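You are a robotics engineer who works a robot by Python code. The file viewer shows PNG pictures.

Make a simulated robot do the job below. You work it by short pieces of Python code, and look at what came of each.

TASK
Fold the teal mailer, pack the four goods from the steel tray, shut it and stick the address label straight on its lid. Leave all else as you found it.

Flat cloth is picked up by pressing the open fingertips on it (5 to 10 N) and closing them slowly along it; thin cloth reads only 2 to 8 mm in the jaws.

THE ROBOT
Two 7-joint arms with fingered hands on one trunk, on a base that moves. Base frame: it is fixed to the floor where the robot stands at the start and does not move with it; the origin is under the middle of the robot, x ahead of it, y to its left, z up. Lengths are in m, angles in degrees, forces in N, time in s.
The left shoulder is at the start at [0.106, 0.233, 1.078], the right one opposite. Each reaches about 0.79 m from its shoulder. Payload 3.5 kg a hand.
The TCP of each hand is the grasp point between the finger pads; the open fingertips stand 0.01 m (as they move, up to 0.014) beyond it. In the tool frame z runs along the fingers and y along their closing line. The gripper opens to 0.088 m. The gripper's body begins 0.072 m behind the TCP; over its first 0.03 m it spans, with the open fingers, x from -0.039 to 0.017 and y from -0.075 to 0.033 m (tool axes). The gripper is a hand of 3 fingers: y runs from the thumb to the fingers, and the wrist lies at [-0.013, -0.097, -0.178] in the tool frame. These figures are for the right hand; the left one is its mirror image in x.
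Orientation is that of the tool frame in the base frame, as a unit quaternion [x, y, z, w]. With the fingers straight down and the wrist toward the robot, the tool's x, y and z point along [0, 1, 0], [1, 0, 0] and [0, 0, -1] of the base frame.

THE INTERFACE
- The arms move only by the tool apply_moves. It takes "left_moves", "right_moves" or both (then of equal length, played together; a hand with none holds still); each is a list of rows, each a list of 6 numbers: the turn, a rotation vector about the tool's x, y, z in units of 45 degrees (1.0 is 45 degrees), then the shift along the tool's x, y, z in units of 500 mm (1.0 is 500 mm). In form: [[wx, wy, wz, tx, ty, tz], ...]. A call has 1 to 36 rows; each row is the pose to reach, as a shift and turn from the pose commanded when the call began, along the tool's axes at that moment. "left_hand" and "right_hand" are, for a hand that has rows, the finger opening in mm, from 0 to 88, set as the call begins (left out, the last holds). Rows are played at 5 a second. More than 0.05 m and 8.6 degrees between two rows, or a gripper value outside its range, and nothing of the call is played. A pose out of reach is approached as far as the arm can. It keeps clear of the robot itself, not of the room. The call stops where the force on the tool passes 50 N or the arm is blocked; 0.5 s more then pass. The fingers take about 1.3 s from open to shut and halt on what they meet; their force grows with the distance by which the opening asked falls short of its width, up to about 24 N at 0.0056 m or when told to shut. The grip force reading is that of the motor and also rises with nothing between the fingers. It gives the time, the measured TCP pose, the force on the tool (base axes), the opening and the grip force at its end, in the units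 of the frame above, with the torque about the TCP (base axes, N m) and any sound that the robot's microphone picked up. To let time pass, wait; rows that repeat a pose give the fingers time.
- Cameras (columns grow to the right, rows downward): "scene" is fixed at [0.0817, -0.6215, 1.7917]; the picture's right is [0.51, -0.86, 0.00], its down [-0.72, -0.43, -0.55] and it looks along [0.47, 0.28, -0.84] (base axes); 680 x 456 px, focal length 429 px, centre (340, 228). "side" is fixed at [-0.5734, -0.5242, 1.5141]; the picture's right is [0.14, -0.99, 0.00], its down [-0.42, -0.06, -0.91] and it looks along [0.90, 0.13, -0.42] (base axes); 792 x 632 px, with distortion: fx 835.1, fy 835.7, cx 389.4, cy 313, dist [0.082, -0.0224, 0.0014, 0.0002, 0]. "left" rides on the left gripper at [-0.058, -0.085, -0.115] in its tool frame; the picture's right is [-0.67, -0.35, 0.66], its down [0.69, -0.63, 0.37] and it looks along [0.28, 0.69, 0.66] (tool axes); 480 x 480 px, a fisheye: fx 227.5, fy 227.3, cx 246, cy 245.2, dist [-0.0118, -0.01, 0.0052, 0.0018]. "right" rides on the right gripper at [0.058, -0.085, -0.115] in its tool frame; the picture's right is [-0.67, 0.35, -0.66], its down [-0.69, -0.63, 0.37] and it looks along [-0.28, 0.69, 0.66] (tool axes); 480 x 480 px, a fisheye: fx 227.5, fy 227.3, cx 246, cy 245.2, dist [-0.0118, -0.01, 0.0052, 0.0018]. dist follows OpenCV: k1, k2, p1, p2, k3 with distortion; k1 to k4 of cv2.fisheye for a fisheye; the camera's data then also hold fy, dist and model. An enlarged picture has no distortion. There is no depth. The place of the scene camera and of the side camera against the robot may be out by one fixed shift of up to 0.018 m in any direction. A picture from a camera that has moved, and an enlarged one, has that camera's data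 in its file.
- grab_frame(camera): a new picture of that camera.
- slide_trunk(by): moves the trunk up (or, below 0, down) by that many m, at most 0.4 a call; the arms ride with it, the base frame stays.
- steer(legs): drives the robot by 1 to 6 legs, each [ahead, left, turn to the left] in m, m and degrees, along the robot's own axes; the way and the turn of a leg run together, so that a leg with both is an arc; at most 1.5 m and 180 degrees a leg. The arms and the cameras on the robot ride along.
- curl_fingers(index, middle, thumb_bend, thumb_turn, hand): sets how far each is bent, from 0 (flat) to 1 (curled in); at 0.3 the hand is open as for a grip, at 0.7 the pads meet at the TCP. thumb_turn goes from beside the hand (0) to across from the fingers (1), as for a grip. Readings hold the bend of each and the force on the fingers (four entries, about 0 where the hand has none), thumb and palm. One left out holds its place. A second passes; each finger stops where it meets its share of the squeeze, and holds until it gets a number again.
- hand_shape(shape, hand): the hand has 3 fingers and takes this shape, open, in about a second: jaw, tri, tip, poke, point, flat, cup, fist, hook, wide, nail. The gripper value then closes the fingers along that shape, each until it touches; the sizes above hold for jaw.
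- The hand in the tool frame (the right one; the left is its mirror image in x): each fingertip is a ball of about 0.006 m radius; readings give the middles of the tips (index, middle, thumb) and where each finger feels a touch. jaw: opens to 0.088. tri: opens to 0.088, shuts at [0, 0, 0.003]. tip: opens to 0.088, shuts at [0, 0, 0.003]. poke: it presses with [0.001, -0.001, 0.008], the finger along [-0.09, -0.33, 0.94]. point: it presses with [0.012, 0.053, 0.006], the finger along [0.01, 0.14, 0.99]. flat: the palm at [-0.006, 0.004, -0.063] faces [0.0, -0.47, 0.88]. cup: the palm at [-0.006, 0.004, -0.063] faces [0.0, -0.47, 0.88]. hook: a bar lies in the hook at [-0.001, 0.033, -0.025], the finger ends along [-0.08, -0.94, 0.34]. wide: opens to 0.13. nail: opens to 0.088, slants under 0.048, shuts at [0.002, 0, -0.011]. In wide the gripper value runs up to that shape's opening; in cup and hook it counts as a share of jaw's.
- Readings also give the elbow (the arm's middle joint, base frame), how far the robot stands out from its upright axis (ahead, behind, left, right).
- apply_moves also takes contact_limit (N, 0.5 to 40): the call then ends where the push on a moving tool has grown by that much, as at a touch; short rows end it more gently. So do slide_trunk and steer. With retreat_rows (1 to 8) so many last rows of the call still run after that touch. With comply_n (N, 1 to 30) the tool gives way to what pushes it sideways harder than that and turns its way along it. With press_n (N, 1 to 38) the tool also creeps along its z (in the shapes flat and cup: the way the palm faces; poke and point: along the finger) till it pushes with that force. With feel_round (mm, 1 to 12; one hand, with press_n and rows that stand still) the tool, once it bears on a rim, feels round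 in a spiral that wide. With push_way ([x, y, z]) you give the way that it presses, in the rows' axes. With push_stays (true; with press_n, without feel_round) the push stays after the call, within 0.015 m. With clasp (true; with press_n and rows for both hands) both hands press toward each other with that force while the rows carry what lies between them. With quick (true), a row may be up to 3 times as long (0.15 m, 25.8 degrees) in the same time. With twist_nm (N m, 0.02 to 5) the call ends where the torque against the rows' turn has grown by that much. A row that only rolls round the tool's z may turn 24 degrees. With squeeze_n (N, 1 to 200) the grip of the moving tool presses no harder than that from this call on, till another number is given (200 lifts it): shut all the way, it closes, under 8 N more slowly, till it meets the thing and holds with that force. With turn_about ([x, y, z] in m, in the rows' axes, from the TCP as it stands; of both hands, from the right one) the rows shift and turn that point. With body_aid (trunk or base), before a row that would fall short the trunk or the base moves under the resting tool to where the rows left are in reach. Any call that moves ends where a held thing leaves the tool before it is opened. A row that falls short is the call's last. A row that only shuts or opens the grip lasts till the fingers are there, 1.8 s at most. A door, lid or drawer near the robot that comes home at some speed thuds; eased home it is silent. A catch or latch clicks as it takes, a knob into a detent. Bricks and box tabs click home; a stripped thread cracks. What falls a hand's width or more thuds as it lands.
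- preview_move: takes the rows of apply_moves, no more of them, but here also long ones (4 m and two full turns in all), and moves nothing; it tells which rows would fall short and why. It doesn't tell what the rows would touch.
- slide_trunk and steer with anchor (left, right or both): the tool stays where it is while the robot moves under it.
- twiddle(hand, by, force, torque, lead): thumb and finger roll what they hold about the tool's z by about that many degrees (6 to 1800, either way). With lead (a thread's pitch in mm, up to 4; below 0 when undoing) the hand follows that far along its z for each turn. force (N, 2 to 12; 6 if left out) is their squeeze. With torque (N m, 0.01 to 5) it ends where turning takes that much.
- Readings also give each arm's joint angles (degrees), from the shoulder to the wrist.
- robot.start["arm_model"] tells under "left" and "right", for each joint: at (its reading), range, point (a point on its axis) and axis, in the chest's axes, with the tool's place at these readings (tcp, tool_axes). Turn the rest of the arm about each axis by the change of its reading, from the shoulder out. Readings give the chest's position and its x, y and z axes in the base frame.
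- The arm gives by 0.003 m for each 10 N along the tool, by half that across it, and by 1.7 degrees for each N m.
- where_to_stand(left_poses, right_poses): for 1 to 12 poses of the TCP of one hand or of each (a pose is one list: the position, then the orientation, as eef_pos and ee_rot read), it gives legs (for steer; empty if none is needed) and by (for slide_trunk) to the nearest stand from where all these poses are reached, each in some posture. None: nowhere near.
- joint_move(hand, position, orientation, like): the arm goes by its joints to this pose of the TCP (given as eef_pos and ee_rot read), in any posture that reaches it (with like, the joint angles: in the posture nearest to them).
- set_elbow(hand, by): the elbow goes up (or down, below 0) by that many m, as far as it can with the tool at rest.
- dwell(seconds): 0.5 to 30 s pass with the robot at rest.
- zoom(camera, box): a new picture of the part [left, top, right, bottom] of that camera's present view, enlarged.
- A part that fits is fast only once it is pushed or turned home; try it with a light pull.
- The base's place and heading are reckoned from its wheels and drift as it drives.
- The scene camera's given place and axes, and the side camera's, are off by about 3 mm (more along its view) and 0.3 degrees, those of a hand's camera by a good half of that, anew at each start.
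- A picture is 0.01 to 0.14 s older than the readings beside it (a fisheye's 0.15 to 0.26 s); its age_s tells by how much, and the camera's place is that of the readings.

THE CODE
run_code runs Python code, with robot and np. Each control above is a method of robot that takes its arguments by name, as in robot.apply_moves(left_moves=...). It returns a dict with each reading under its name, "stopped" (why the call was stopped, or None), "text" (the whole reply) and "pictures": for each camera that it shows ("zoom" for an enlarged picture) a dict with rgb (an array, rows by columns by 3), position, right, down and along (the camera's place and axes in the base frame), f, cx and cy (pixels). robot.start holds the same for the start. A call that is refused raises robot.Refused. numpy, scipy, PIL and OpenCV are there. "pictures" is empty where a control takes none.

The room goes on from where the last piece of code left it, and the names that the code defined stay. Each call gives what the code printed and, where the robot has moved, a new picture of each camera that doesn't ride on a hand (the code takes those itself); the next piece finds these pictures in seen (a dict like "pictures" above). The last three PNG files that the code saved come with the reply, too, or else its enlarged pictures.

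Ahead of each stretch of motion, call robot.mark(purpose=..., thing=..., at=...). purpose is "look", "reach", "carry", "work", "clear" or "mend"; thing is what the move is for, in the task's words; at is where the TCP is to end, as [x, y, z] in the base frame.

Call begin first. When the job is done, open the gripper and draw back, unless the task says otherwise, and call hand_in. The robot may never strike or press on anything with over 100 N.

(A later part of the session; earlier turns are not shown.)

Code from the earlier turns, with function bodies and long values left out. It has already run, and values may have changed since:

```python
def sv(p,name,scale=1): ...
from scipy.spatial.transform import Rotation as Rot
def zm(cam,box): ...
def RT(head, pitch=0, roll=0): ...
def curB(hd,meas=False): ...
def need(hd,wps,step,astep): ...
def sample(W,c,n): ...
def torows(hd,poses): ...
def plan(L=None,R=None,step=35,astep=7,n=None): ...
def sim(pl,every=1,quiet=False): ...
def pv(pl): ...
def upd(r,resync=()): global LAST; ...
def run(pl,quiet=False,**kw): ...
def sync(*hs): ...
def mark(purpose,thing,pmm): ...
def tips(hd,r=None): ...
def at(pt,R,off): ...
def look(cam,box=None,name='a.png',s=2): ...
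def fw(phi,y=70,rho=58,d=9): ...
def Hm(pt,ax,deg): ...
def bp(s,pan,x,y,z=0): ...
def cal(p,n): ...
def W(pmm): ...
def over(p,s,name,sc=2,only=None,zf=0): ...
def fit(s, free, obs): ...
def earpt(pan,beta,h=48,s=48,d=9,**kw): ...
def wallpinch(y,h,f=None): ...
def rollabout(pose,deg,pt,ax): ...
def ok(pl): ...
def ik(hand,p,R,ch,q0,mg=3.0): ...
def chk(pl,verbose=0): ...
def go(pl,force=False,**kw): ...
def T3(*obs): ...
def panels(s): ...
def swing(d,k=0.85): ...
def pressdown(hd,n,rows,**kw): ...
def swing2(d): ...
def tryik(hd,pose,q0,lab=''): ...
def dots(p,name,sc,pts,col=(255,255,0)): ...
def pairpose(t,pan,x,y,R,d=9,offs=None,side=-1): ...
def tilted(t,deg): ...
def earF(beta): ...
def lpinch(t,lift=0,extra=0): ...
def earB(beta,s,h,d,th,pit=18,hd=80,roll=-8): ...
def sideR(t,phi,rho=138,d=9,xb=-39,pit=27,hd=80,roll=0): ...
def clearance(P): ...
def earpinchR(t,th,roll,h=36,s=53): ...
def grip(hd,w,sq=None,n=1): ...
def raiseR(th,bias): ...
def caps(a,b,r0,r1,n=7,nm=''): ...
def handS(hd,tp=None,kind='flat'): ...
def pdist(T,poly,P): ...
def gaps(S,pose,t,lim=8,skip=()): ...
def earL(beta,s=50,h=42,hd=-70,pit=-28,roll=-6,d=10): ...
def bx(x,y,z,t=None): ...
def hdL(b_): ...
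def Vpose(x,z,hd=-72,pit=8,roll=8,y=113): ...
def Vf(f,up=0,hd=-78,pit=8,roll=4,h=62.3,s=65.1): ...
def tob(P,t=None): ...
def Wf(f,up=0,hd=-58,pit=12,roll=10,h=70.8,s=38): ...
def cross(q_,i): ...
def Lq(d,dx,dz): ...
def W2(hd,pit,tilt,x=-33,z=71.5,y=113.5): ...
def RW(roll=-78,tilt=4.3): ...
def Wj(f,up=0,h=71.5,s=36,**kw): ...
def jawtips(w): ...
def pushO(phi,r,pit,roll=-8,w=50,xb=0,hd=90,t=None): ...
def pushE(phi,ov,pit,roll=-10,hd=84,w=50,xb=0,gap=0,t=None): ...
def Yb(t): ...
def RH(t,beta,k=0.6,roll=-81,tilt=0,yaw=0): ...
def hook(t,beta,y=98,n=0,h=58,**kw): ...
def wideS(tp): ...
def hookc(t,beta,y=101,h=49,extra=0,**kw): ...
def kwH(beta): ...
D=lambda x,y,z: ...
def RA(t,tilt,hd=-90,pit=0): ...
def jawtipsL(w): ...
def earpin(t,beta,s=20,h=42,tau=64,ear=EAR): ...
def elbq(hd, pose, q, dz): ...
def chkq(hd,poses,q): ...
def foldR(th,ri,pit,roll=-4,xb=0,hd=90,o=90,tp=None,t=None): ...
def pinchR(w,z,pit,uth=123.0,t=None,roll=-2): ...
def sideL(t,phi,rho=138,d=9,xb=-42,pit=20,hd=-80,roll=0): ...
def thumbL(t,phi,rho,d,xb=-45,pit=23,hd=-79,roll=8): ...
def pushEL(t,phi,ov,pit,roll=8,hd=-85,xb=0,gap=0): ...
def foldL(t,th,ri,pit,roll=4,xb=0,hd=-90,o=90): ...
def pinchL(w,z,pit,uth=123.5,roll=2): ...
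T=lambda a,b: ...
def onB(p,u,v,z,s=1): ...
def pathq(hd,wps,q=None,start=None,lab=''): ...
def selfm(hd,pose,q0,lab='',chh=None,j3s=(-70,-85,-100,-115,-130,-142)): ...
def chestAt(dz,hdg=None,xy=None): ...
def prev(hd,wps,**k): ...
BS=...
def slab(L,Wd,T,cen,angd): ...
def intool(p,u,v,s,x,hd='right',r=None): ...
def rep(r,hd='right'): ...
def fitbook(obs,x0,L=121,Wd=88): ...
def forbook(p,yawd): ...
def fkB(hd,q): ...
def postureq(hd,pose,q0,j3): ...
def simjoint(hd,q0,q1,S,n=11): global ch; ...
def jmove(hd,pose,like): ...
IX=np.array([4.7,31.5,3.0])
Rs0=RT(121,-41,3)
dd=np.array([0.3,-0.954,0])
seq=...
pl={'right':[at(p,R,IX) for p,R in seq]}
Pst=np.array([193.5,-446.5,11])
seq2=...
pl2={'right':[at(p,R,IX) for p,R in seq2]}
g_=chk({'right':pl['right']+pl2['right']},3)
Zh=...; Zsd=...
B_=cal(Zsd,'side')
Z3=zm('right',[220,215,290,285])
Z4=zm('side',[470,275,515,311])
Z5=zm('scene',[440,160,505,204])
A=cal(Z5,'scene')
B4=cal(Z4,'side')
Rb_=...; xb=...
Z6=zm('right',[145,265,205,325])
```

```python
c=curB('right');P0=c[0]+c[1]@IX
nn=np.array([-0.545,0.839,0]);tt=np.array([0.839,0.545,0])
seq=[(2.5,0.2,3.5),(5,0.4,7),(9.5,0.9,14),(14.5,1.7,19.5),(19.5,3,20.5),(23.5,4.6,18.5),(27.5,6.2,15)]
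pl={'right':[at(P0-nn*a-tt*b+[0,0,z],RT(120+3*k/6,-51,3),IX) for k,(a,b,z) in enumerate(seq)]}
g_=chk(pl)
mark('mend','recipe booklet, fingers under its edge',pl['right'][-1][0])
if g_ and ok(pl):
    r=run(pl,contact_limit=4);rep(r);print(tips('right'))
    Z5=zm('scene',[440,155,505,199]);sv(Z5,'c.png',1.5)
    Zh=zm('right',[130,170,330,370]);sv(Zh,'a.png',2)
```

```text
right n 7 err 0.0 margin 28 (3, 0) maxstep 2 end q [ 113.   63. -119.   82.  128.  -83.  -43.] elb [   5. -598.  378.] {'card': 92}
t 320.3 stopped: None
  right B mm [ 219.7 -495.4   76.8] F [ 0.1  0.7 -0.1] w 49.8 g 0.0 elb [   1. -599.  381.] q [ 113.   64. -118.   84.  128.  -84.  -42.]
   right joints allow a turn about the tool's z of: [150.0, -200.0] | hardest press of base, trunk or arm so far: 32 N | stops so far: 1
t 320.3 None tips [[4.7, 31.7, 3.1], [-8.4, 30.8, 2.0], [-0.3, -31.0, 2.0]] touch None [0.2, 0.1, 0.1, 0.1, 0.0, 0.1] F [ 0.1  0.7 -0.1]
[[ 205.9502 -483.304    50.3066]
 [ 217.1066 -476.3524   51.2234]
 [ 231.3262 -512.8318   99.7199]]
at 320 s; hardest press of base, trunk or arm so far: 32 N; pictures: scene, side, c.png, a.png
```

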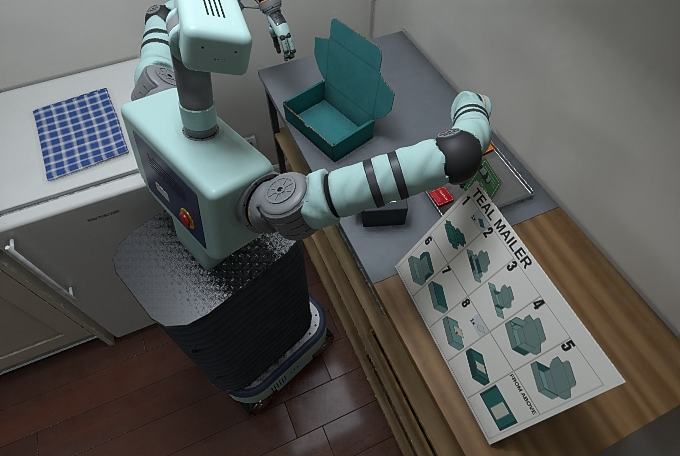

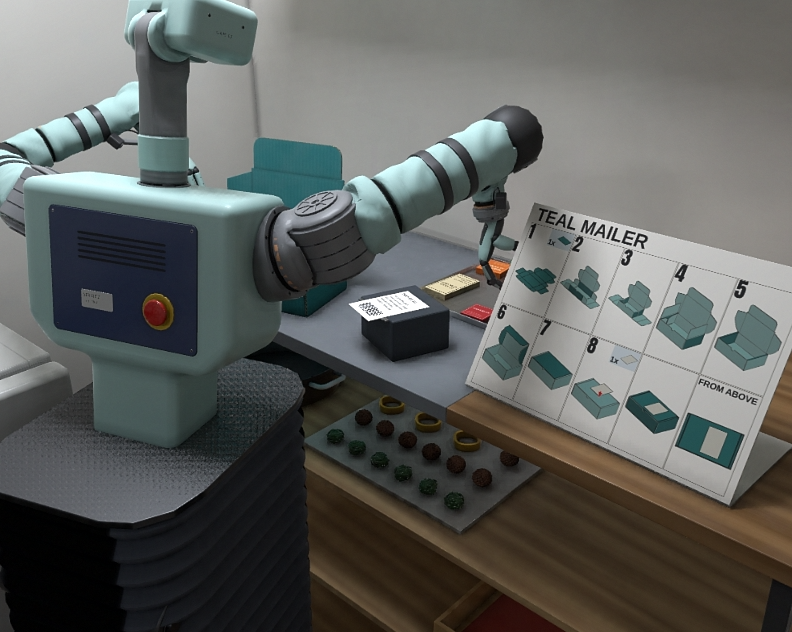

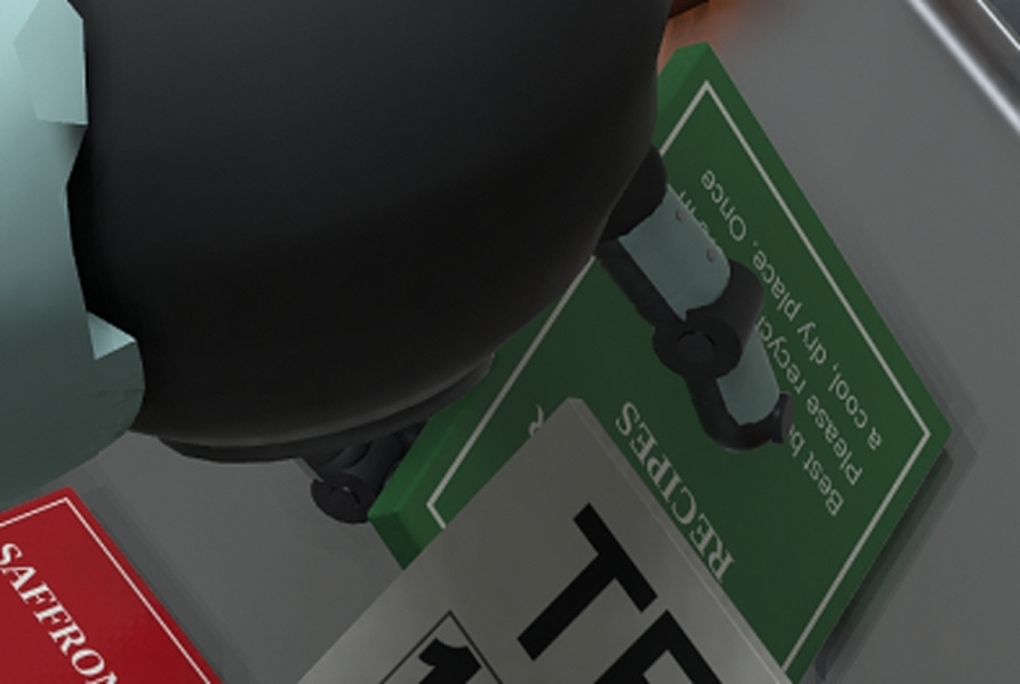

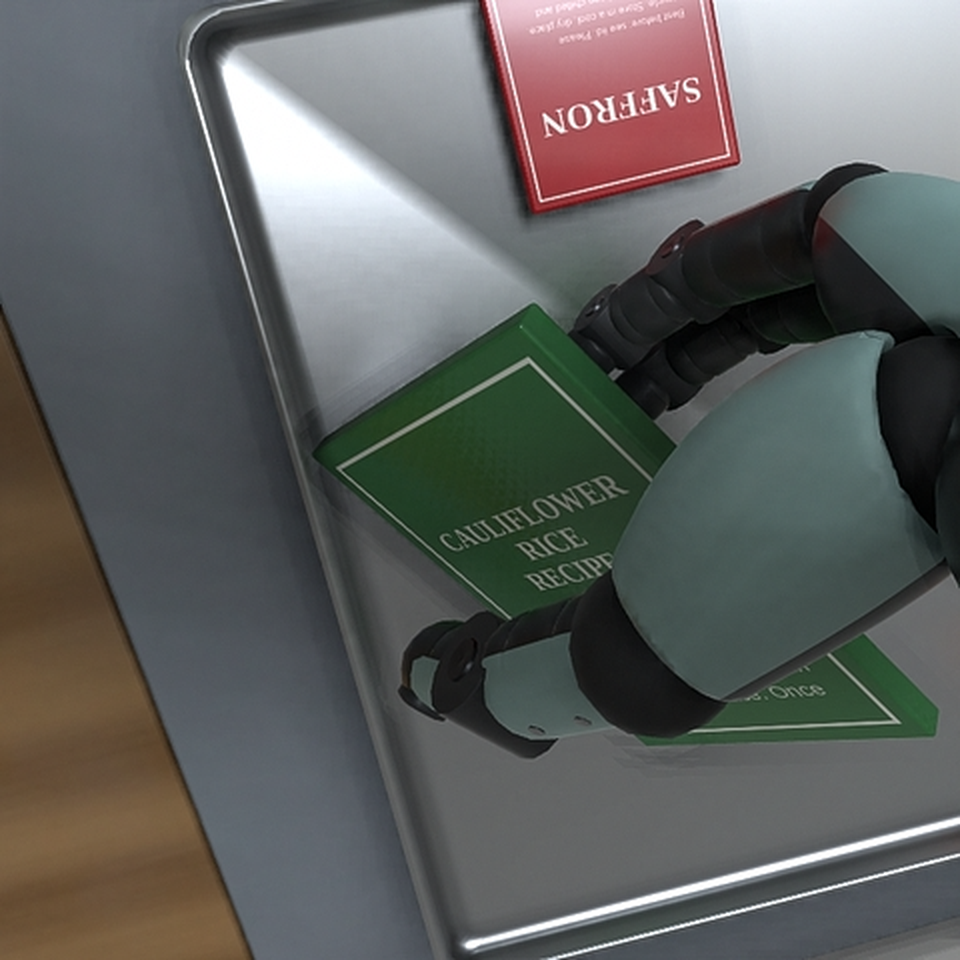

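```python
A=cal(Z5,'scene')
xb=fitbook([(Zh,2,(-1,1),531,312,1),(Zh,2,(-1,-1),313,455,1),(Zh,2,(1,1),936,736,1),(A,1.5,(-1,1),405,520,.3),(A,1.5,(1,1),708,43,.3),(A,1.5,(1,-1),950,432,.3)],[250,-485,40,33,0,40])
Rb_=Rot.from_euler('ZYX',xb[3:6],degrees=True).as_matrix()
print('corners',[(xb[:3]+Rb_@[i*60.5,j*44,0]).round(1) for i,j in((1,1),(1,-1),(-1,1),(-1,-1))])
print('tips in booklet frame',((tips('right')-xb[:3])@Rb_).round(1))
Z3=zm('right',[220,205,300,285]);sv(Z3,'a.png',2)
```

```text
[ 255.4 -485.9   42.2   30.1   -1.2   40.6] [0.5 0.4 0.9 2.8 2.1 1.2]
corners [array([ 290.4, -427. ,   72.1]), array([ 325. , -484.1,   14.8]), array([ 185.8, -487.7,   69.6]), array([ 220.4, -544.9,   12.3])]
tips in booklet frame [[-41.2  26.4 -10.8]
 [-28.1  27.1 -10.6]
 [-33.1  29.4  51.5]]
at 320 s; hardest press of base, trunk or arm so far: 32 N; pictures: a.png
```

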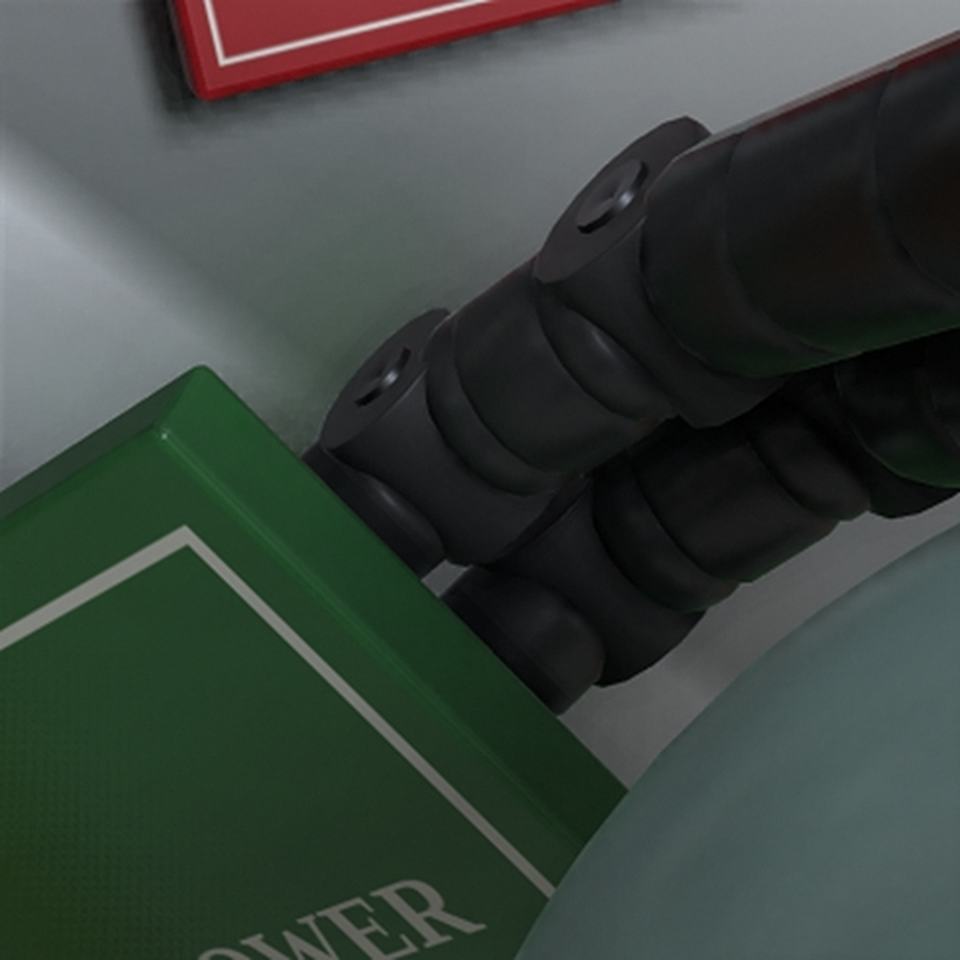

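```python
c=curB('right')
pl={'right':[(c[0]+c[1]@[0,y,0],c[1]) for y in (6,12,16,16,16,16,16)]}
mark('mend','recipe booklet, pinch',pl['right'][-1][0])
r=run(pl,right_hand=0,squeeze_n=16,quiet=True);rep(r)
if r['right_finger forces'][4]<5:
    r=robot.dwell(seconds=0.6);upd(r);rep(r)
Zh=zm('right',[130,170,330,370]);sv(Zh,'a.png',2)
```

```text
t 322.1 None tips [[5.2, 8.0, 4.2], [-8.6, 6.9, 3.8], [0.3, -12.1, 3.0]] touch [None, [-8.7, 2.5, 5.9], None] [0.0, 0.4, 0.1, 0.0, 0.2, 0.0] F [0.1 0.3 0.2]
t 322.7 None tips [[6.3, 5.7, 3.5], [-8.6, 4.9, 2.8], [1.3, -9.2, 0.9]] touch [[5.9, 2.4, 4.5], [-8.7, 2.2, 4.1], [0.0, -6.4, 2.4]] [9.0, 6.4, 0.0, 0.0, 14.7, 0.1] F [ 1.1  0.5 -0.4]
at 323 s; hardest press of base, trunk or arm so far: 32 N; pictures: scene, side, a.png
```

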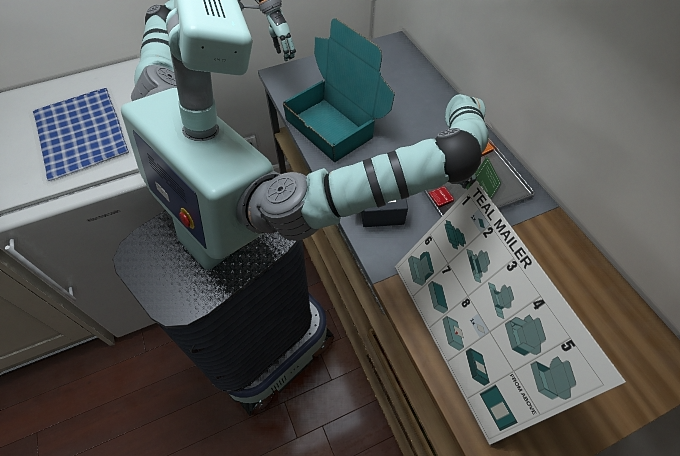

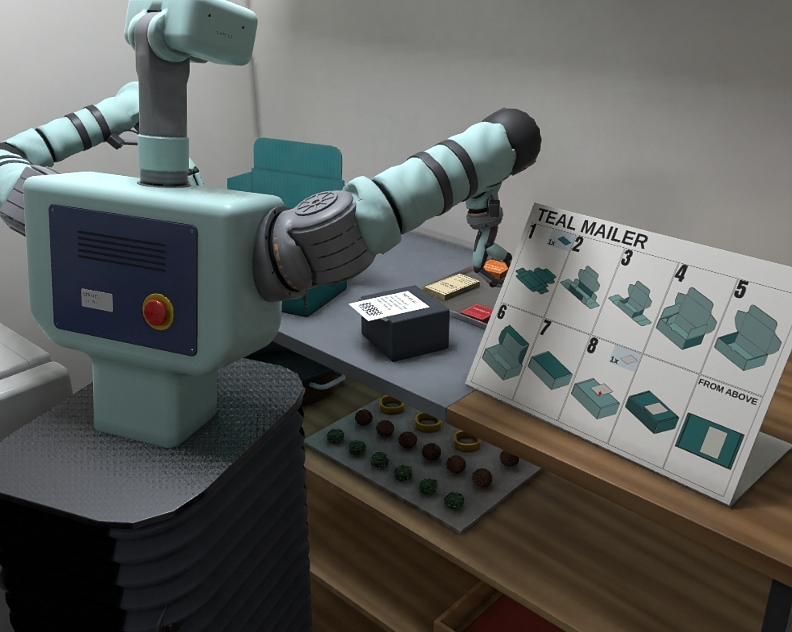

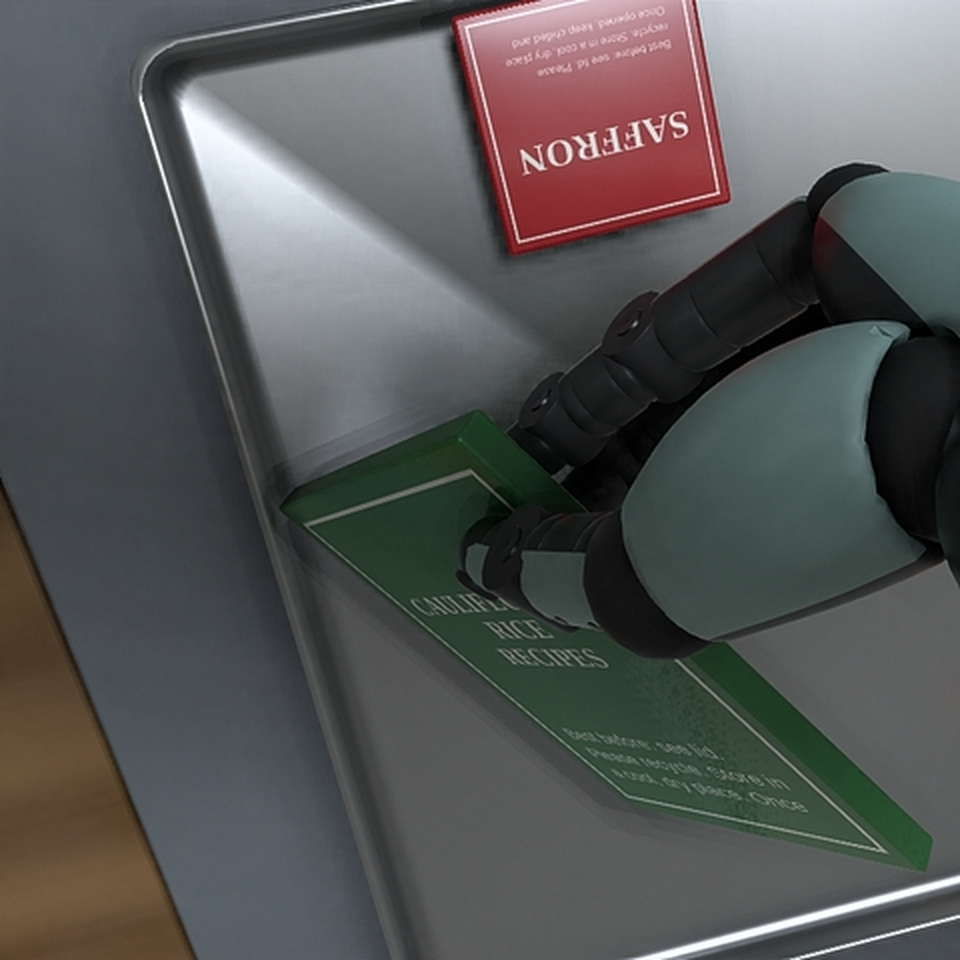

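```python
c=curB('right')
mark('carry','recipe booklet into the mailer',bx(-31,-25,60))
pl={'right':[(c[0]+d_,c[1]) for d_ in ([0,3,5],[-2,10,14],[-6,25,26],[-12,45,38])]}
g_=chk(pl)
Z0=Zh
r=run(pl,quiet=True);rep(r)
Zh=zm('right',[130,170,330,370]);sv(Zh,'a.png',2)
Zsd=zm('side',[430,230,520,302]);sv(Zsd,'c.png')
```

```text
right n 4 err 0.0 margin 29 (3, 0) maxstep 2 end q [ 117.   58. -118.   83.  132.  -87.  -36.] elb [   7. -569.  393.] {'card': 95}
t 324.1 None tips [[3.8, 4.7, 3.1], [-9.0, 3.8, 3.1], [2.8, -10.1, 1.2]] touch [[4.5, 2.0, 3.3], [-7.7, 0.5, 4.7], [1.3, -6.5, 1.4]] [10.0, 5.0, 0.0, 0.0, 14.6, 0.1] F [ 0.9 -0.  -0.4]
at 324 s; hardest press of base, trunk or arm so far: 32 N; pictures: scene, side, a.png, c.png
```

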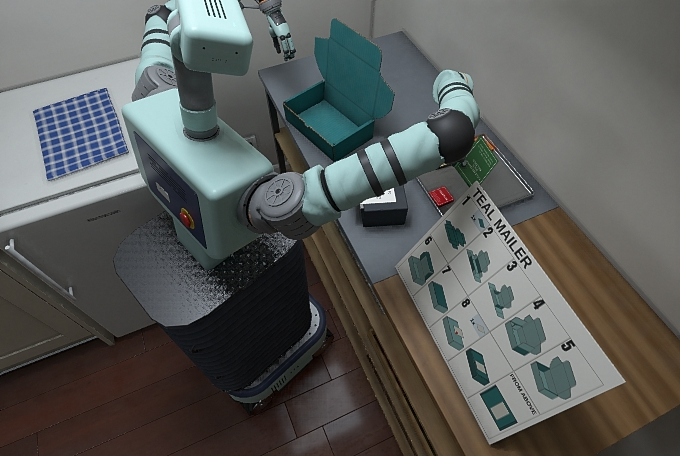

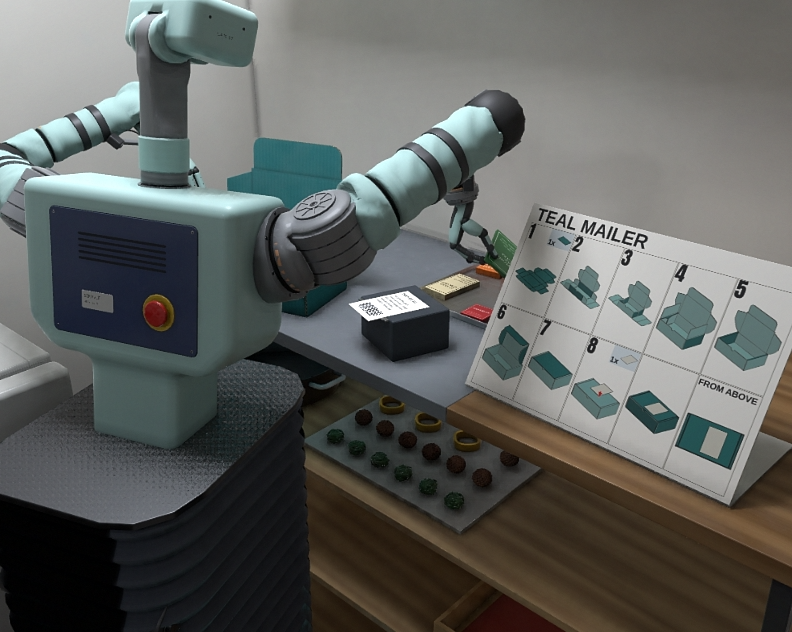

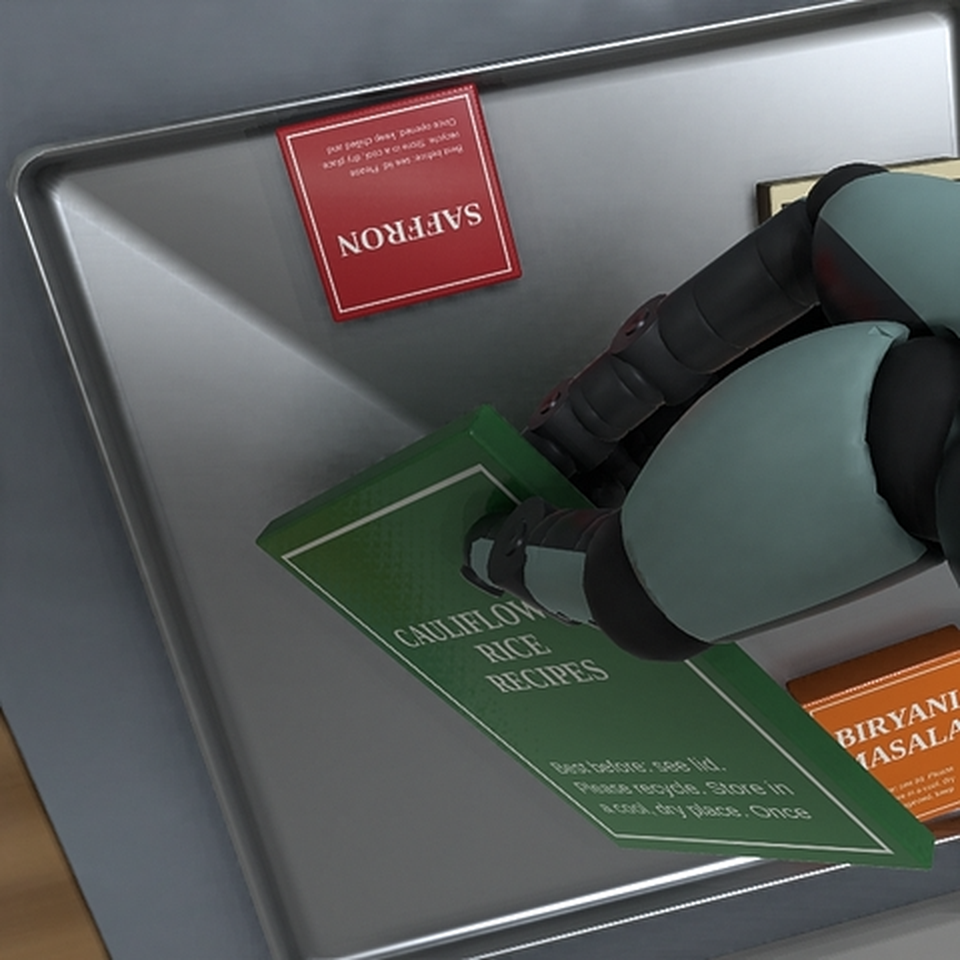

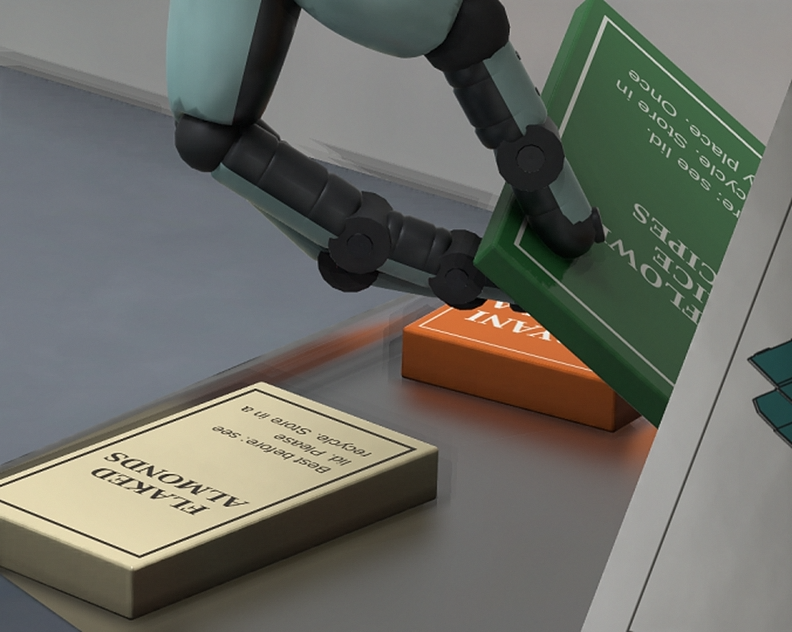

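```python
B_=cal(Zsd,'side')
xb=fitbook([(Zh,2,(-1,1),475,428,1),(Zh,2,(-1,-1),256,541,1),(Zh,2,(1,1),930,869,1),(Zh,2,(1,-1),620,848,1),(B_,1,(-1,1),497,243,.4)],[240,-440,80,30,0,40])
Rb_=Rot.from_euler('ZYX',xb[3:6],degrees=True).as_matrix()
print('tips in booklet frame',((tips('right')-xb[:3])@Rb_).round(1))
c=curB('right',True);Tb=(c[1].T@(xb[:3]-c[0]),c[1].T@Rb_)
def bookS():
    return [(Tb[0]+Tb[1]@[i*57,j*40,-4],4.5,'good') for i in np.linspace(-1,1,7) for j in np.linspace(-1,1,5) if abs(i)==1 or abs(j)==1]
def footpose(p,yawd,tau):
    # p: middle of the low bottom edge
    Rk=Rot.from_euler('ZYX',[yawd,0,tau],degrees=True).as_matrix();R=Rk@Tb[1].T
    return (np.array(p,float)-Rk@[0,-44,-8.5]-R@Tb[0],R)
Y0=BS['yaw'];SB=handS('right',None,'jaw')+bookS()
wp=[footpose([205,-430,85],28,40),footpose(bx(0,-290,102),22,40),footpose(bx(-14,-200,102),Y0,40),footpose(bx(-10,-105,100),Y0,42),footpose(bx(0,-82,82),Y0,42)]
pl=plan(R=wp,step=32,astep=6)
for p in pl['right']+[footpose(bx(2,-82,z),Y0,42) for z in (60,30,5)]:
    print(tob(p[0]).round(),gaps(SB,p,BS,14))
print(chk(pl,3),ok(pl))
```

```text
[ 248.2 -443.2   84.    30.7   -0.3   41.6] [0.4 0.4 0.2 0.4 1.1]
tips in booklet frame [[-43.1  26.7  -8.4]
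 [-30.3  26.5  -7.9]
 [-41.6  29.4   6.3]]
[  87. -384.  114.] {}
[  70. -363.  128.] {}
[  52. -342.  137.] {}
[  32. -320.  141.] {}
[  11. -299.  144.] {}
[  -9. -277.  147.] {}
[ -30. -255.  151.] {}
[ -45. -231.  153.] {}
[ -48. -202.  153.] {}
[ -51. -172.  153.] {}
[ -53. -142.  153.] {}
[ -52. -112.  153.] {}
[-50. -82. 153.] {}
[-49. -52. 152.] {}
[-39. -30. 135.] {}
[-37. -30. 113.] {}
[-37. -30.  83.] {'b:good': 13}
[-37. -30.  58.] {'base:good': 4, 'b:good': 10, 'table:good': 7}
   0 [ 180. -425.  114.] [ 121.   57. -120.   88.  135.  -88.  -31.] [   1. -561.  409.]
   3 [ 109. -380.  141.] [ 130.   53. -121.   98.  140.  -90.  -15.] [ -15. -535.  444.]
   6 [  32. -336.  151.] [ 136.   46. -120.  106.  146.  -87.   -2.] [ -33. -498.  471.]
   9 [ -12. -261.  153.] [ 138.   33. -117.   98.  155.  -88.    6.] [ -50. -428.  472.]
   12 [ -38. -175.  153.] [ 135.   19. -110.   80.  161.  -95.   11.] [ -66. -361.  442.]
right n 15 err 0.0 margin 3 (5, 12) maxstep 9 end q [ 130.    9. -106.   64.  161. -102.   13.] elb [ -75. -318.  398.] {}
False True
at 324 s; hardest press of base, trunk or arm so far: 32 N; pictures: scene, side
```

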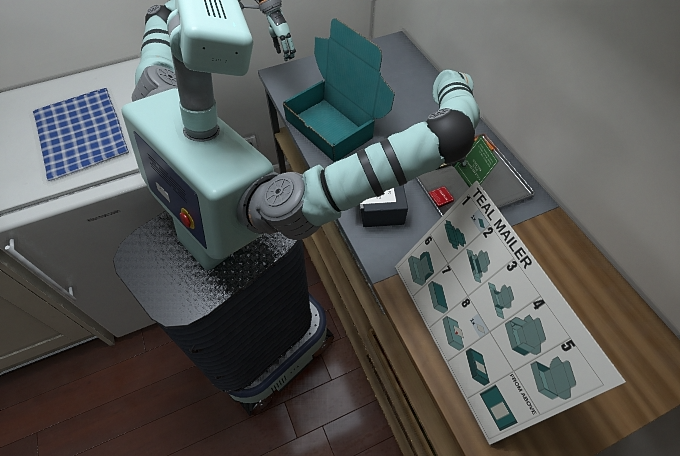

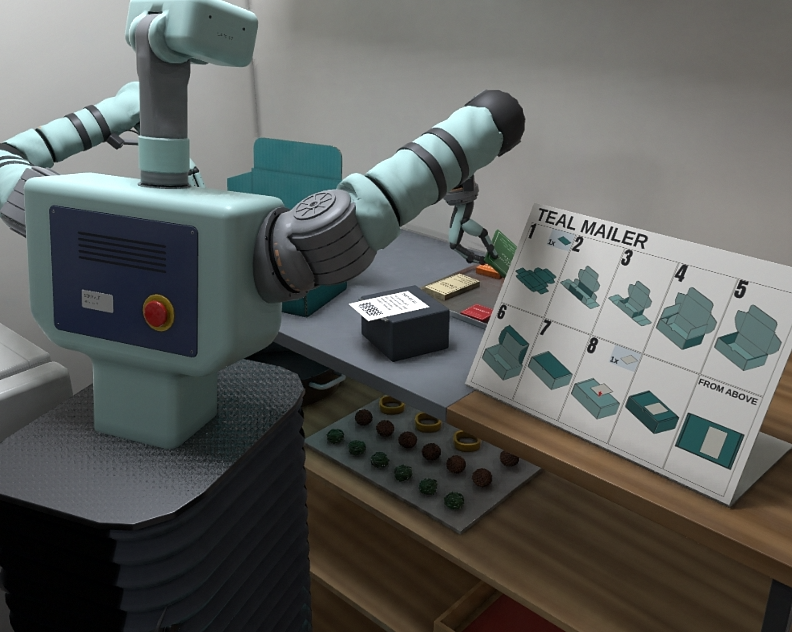

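```python
mark('carry','recipe booklet into the mailer',bx(-37,-30,58))
r=run(pl);rep(r)
Hn=robot.grab_frame(camera='right')['pictures']['right']
Zh=zm('right',[130,170,330,370]);sv(Zh,'a.png',2)
over(Hn,BS,'b.png',2,only=['base','f','b','sL','sR','lid'])
Zs=zm('scene',[270,40,400,170]);sv(Zs,'c.png',1.5)
```

```text
! right off by 2.5 mm 0.4 deg
t 327.7 stopped: None
  right B mm [ -42.4 -122.1  132.5] F [-1.2 -0.7 -0.9] w 1.2 g 15.9 elb [ -60. -326.  376.] q [ 125.   11.  -96.   66.  155. -110.   22.]
   right joints allow a turn about the tool's z of: [30.0, -20.0] | hardest press of base, trunk or arm so far: 32 N | stops so far: 1
t 327.7 None tips [[3.9, 5.3, 2.8], [-9.0, 3.8, 3.1], [3.2, -8.7, 1.9]] touch [[5.5, 3.0, 3.2], [-9.0, -0.5, 2.9], [1.7, -5.0, 2.2]] [11.0, 5.5, 0.0, 0.0, 16.2, 0.1] F [-1.2 -0.7 -0.9]
at 328 s; hardest press of base, trunk or arm so far: 32 N; pictures: scene, side, a.png, b.png, c.png
```

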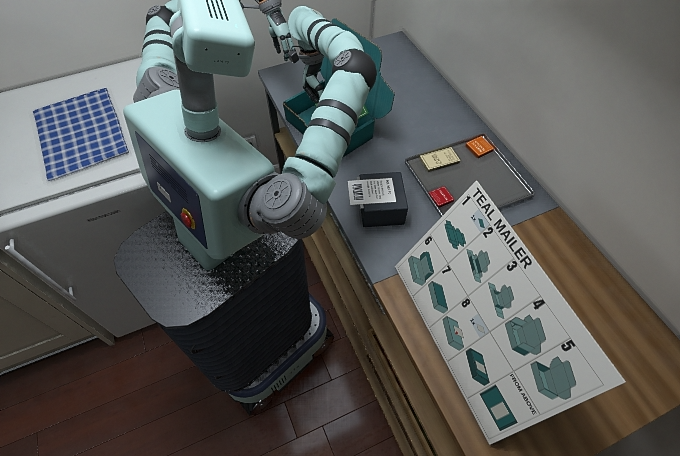

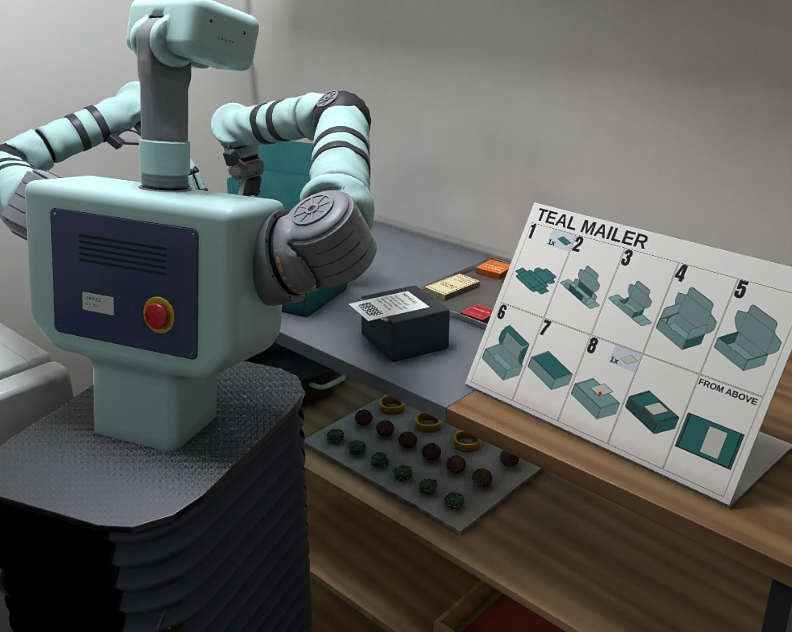

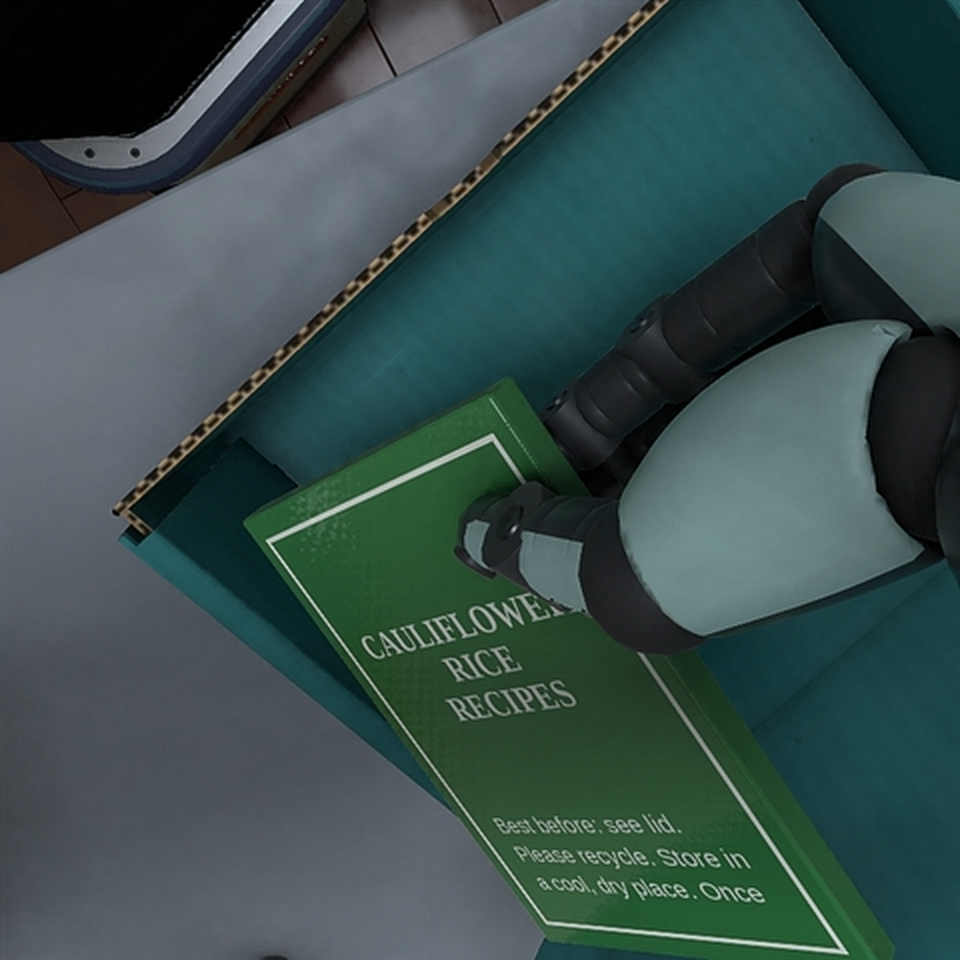

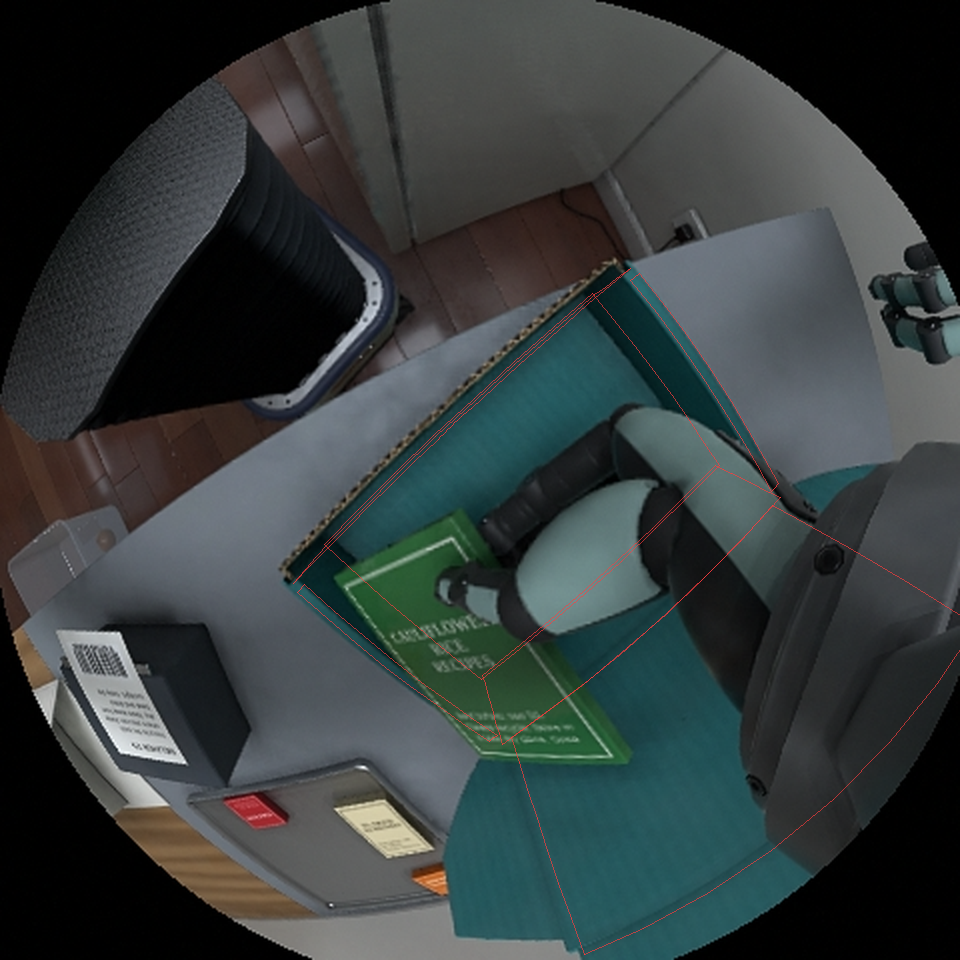

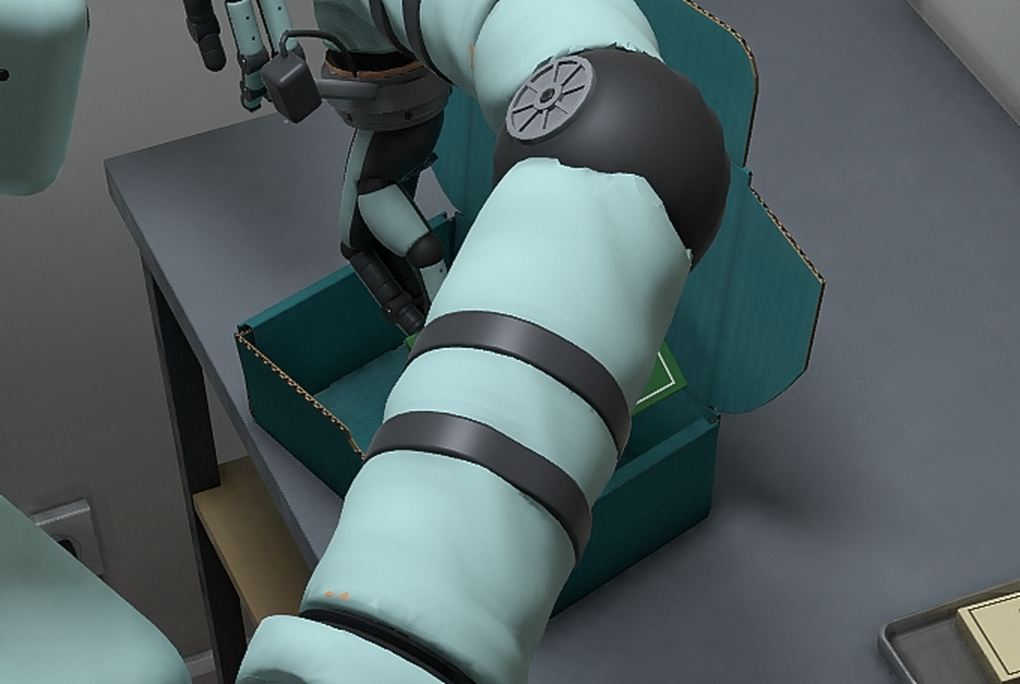

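```python
x0=np.concatenate([curB('right')[0]+[40,-15,-15],[16,0,35]])
xb=fitbook([(Zh,2,(-1,1),490,396,1),(Zh,2,(-1,-1),243,522,1),(Hn,2,(1,1),624,765,1),(Zh,2,(1,-1),543,940,1)],x0)
Rb_=Rot.from_euler('ZYX',xb[3:6],degrees=True).as_matrix()
print('tips in booklet frame',((tips('right')-xb[:3])@Rb_).round(1))
c=curB('right',True);Tb=(c[1].T@(xb[:3]-c[0]),c[1].T@Rb_)
BH=fit(dict(BS),['x','y','yaw'],[(Hn,2,'f',-144.5,113,0,622,262),(Hn,2,'f',-144.5,-113,0,286,574),(Hn,2,'lid',288.5,-105.5,0,570,950),(Zh,2,'base',-74.5,-107.5,0,243,437)])
print([tob(xb[:3]+Rb_@[i*60.5,j*44,0],BH).round(1) for i,j in((1,1),(1,-1),(-1,1),(-1,-1))])
```

```text
[  -0.2 -144.7  121.9    6.3   -8.8   38.8] [0.2 0.2 0.2 0.2]
tips in booklet frame [[-42.5  28.6  -8.2]
 [-29.6  28.7 -10.1]
 [-38.2  29.4   5.1]]
{'x': -16.4, 'y': -84.4, 'yaw': 16.5} res [1.3 2.5 4.  4.9]
[array([ 59.2, -38.4, 158.3]), array([  55.4, -107.4,  103.9]), array([-58.5, -17.3, 139.9]), array([-62.3, -86.4,  85.4])]
at 328 s; hardest press of base, trunk or arm so far: 32 N; pictures: none, as the robot has not moved
```

```python
BS.update(x=-15,y=-83.5,yaw=16.5);Y0=16.5
SB=handS('right',None,'jaw')+bookS()
wp=[footpose(bx(0,-84,84),Y0-3,40),footpose(bx(1,-82,55),Y0,41),footpose(bx(2,-82,14),Y0,41)]
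pl=plan(R=wp,step=22,astep=5)
for p in pl['right']: print(tob(p[0]).round(),gaps(SB,p,BS,10))
g_=chk(pl);o_=ok(pl)
if o_:
    r=run(pl);rep(r)
    r=run({'right':[footpose(bx(2,-82,z),Y0,41) for z in (10,7,4,2)]},contact_limit=1.5);rep(r)
    Hn=robot.grab_frame(camera='right')['pictures']['right'];sv(Hn,'a.png',2)
```

```text
[-36. -29. 135.] {}
[-35. -28. 136.] {}
[-35. -27. 127.] {}
[-36. -28. 107.] {}
[-36. -28.  87.] {}
[-35. -28.  67.] {}
right n 6 err 0.0 margin 5 (5, 1) maxstep 4 end q [ 114.    8.  -93.   62.  149. -108.    8.] elb [ -42. -321.  318.] {}
t 329.3 stopped: None
  right B mm [ -43.  -121.6   66.1] F [ 0.8  0.3 -0.2] w 1.4 g 16.3 elb [ -39. -327.  313.] q [ 112.    9.  -91.   64.  147. -110.   12.]
   right joints allow a turn about the tool's z of: [50.0, -20.0] | hardest press of base, trunk or arm so far: 32 N | stops so far: 1
t 329.3 None tips [[2.3, 4.3, 2.4], [-9.0, 3.8, 3.1], [0.0, -8.3, 1.6]] touch [[3.5, 2.3, 2.6], [-8.5, 1.3, 3.2], [-1.1, -5.7, 2.8]] [9.1, 5.9, 0.1, 0.0, 14.5, 0.1] F [ 0.8  0.3 -0.2]
  ! right off by 2.5 mm 0.6 deg
t 330.5 stopped: None
  right B mm [ -42.9 -121.4   53.6] F [ 0.5 -0.4  1.1] w 0.6 g 15.2 elb [ -41. -322.  305.] q [ 111.    8.  -91.   63.  145. -109.   11.]
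   right joints allow a turn about the tool's z of: [50.0, -30.0] | hardest press of base, trunk or arm so far: 32 N | stops so far: 1
t 330.5 None tips [[10.5, 4.5, 3.0], [-9.0, 4.3, 4.1], [1.0, -10.4, 2.5]] touch [[11.6, 1.1, 3.2], [-8.9, 1.0, 2.6], [0.6, -6.5, 2.4]] [15.3, 5.4, 0.0, 0.1, 21.7, 0.1] F [ 0.5 -0.4  1.1]
at 331 s; hardest press of base, trunk or arm so far: 32 N; pictures: scene, side, a.png
```

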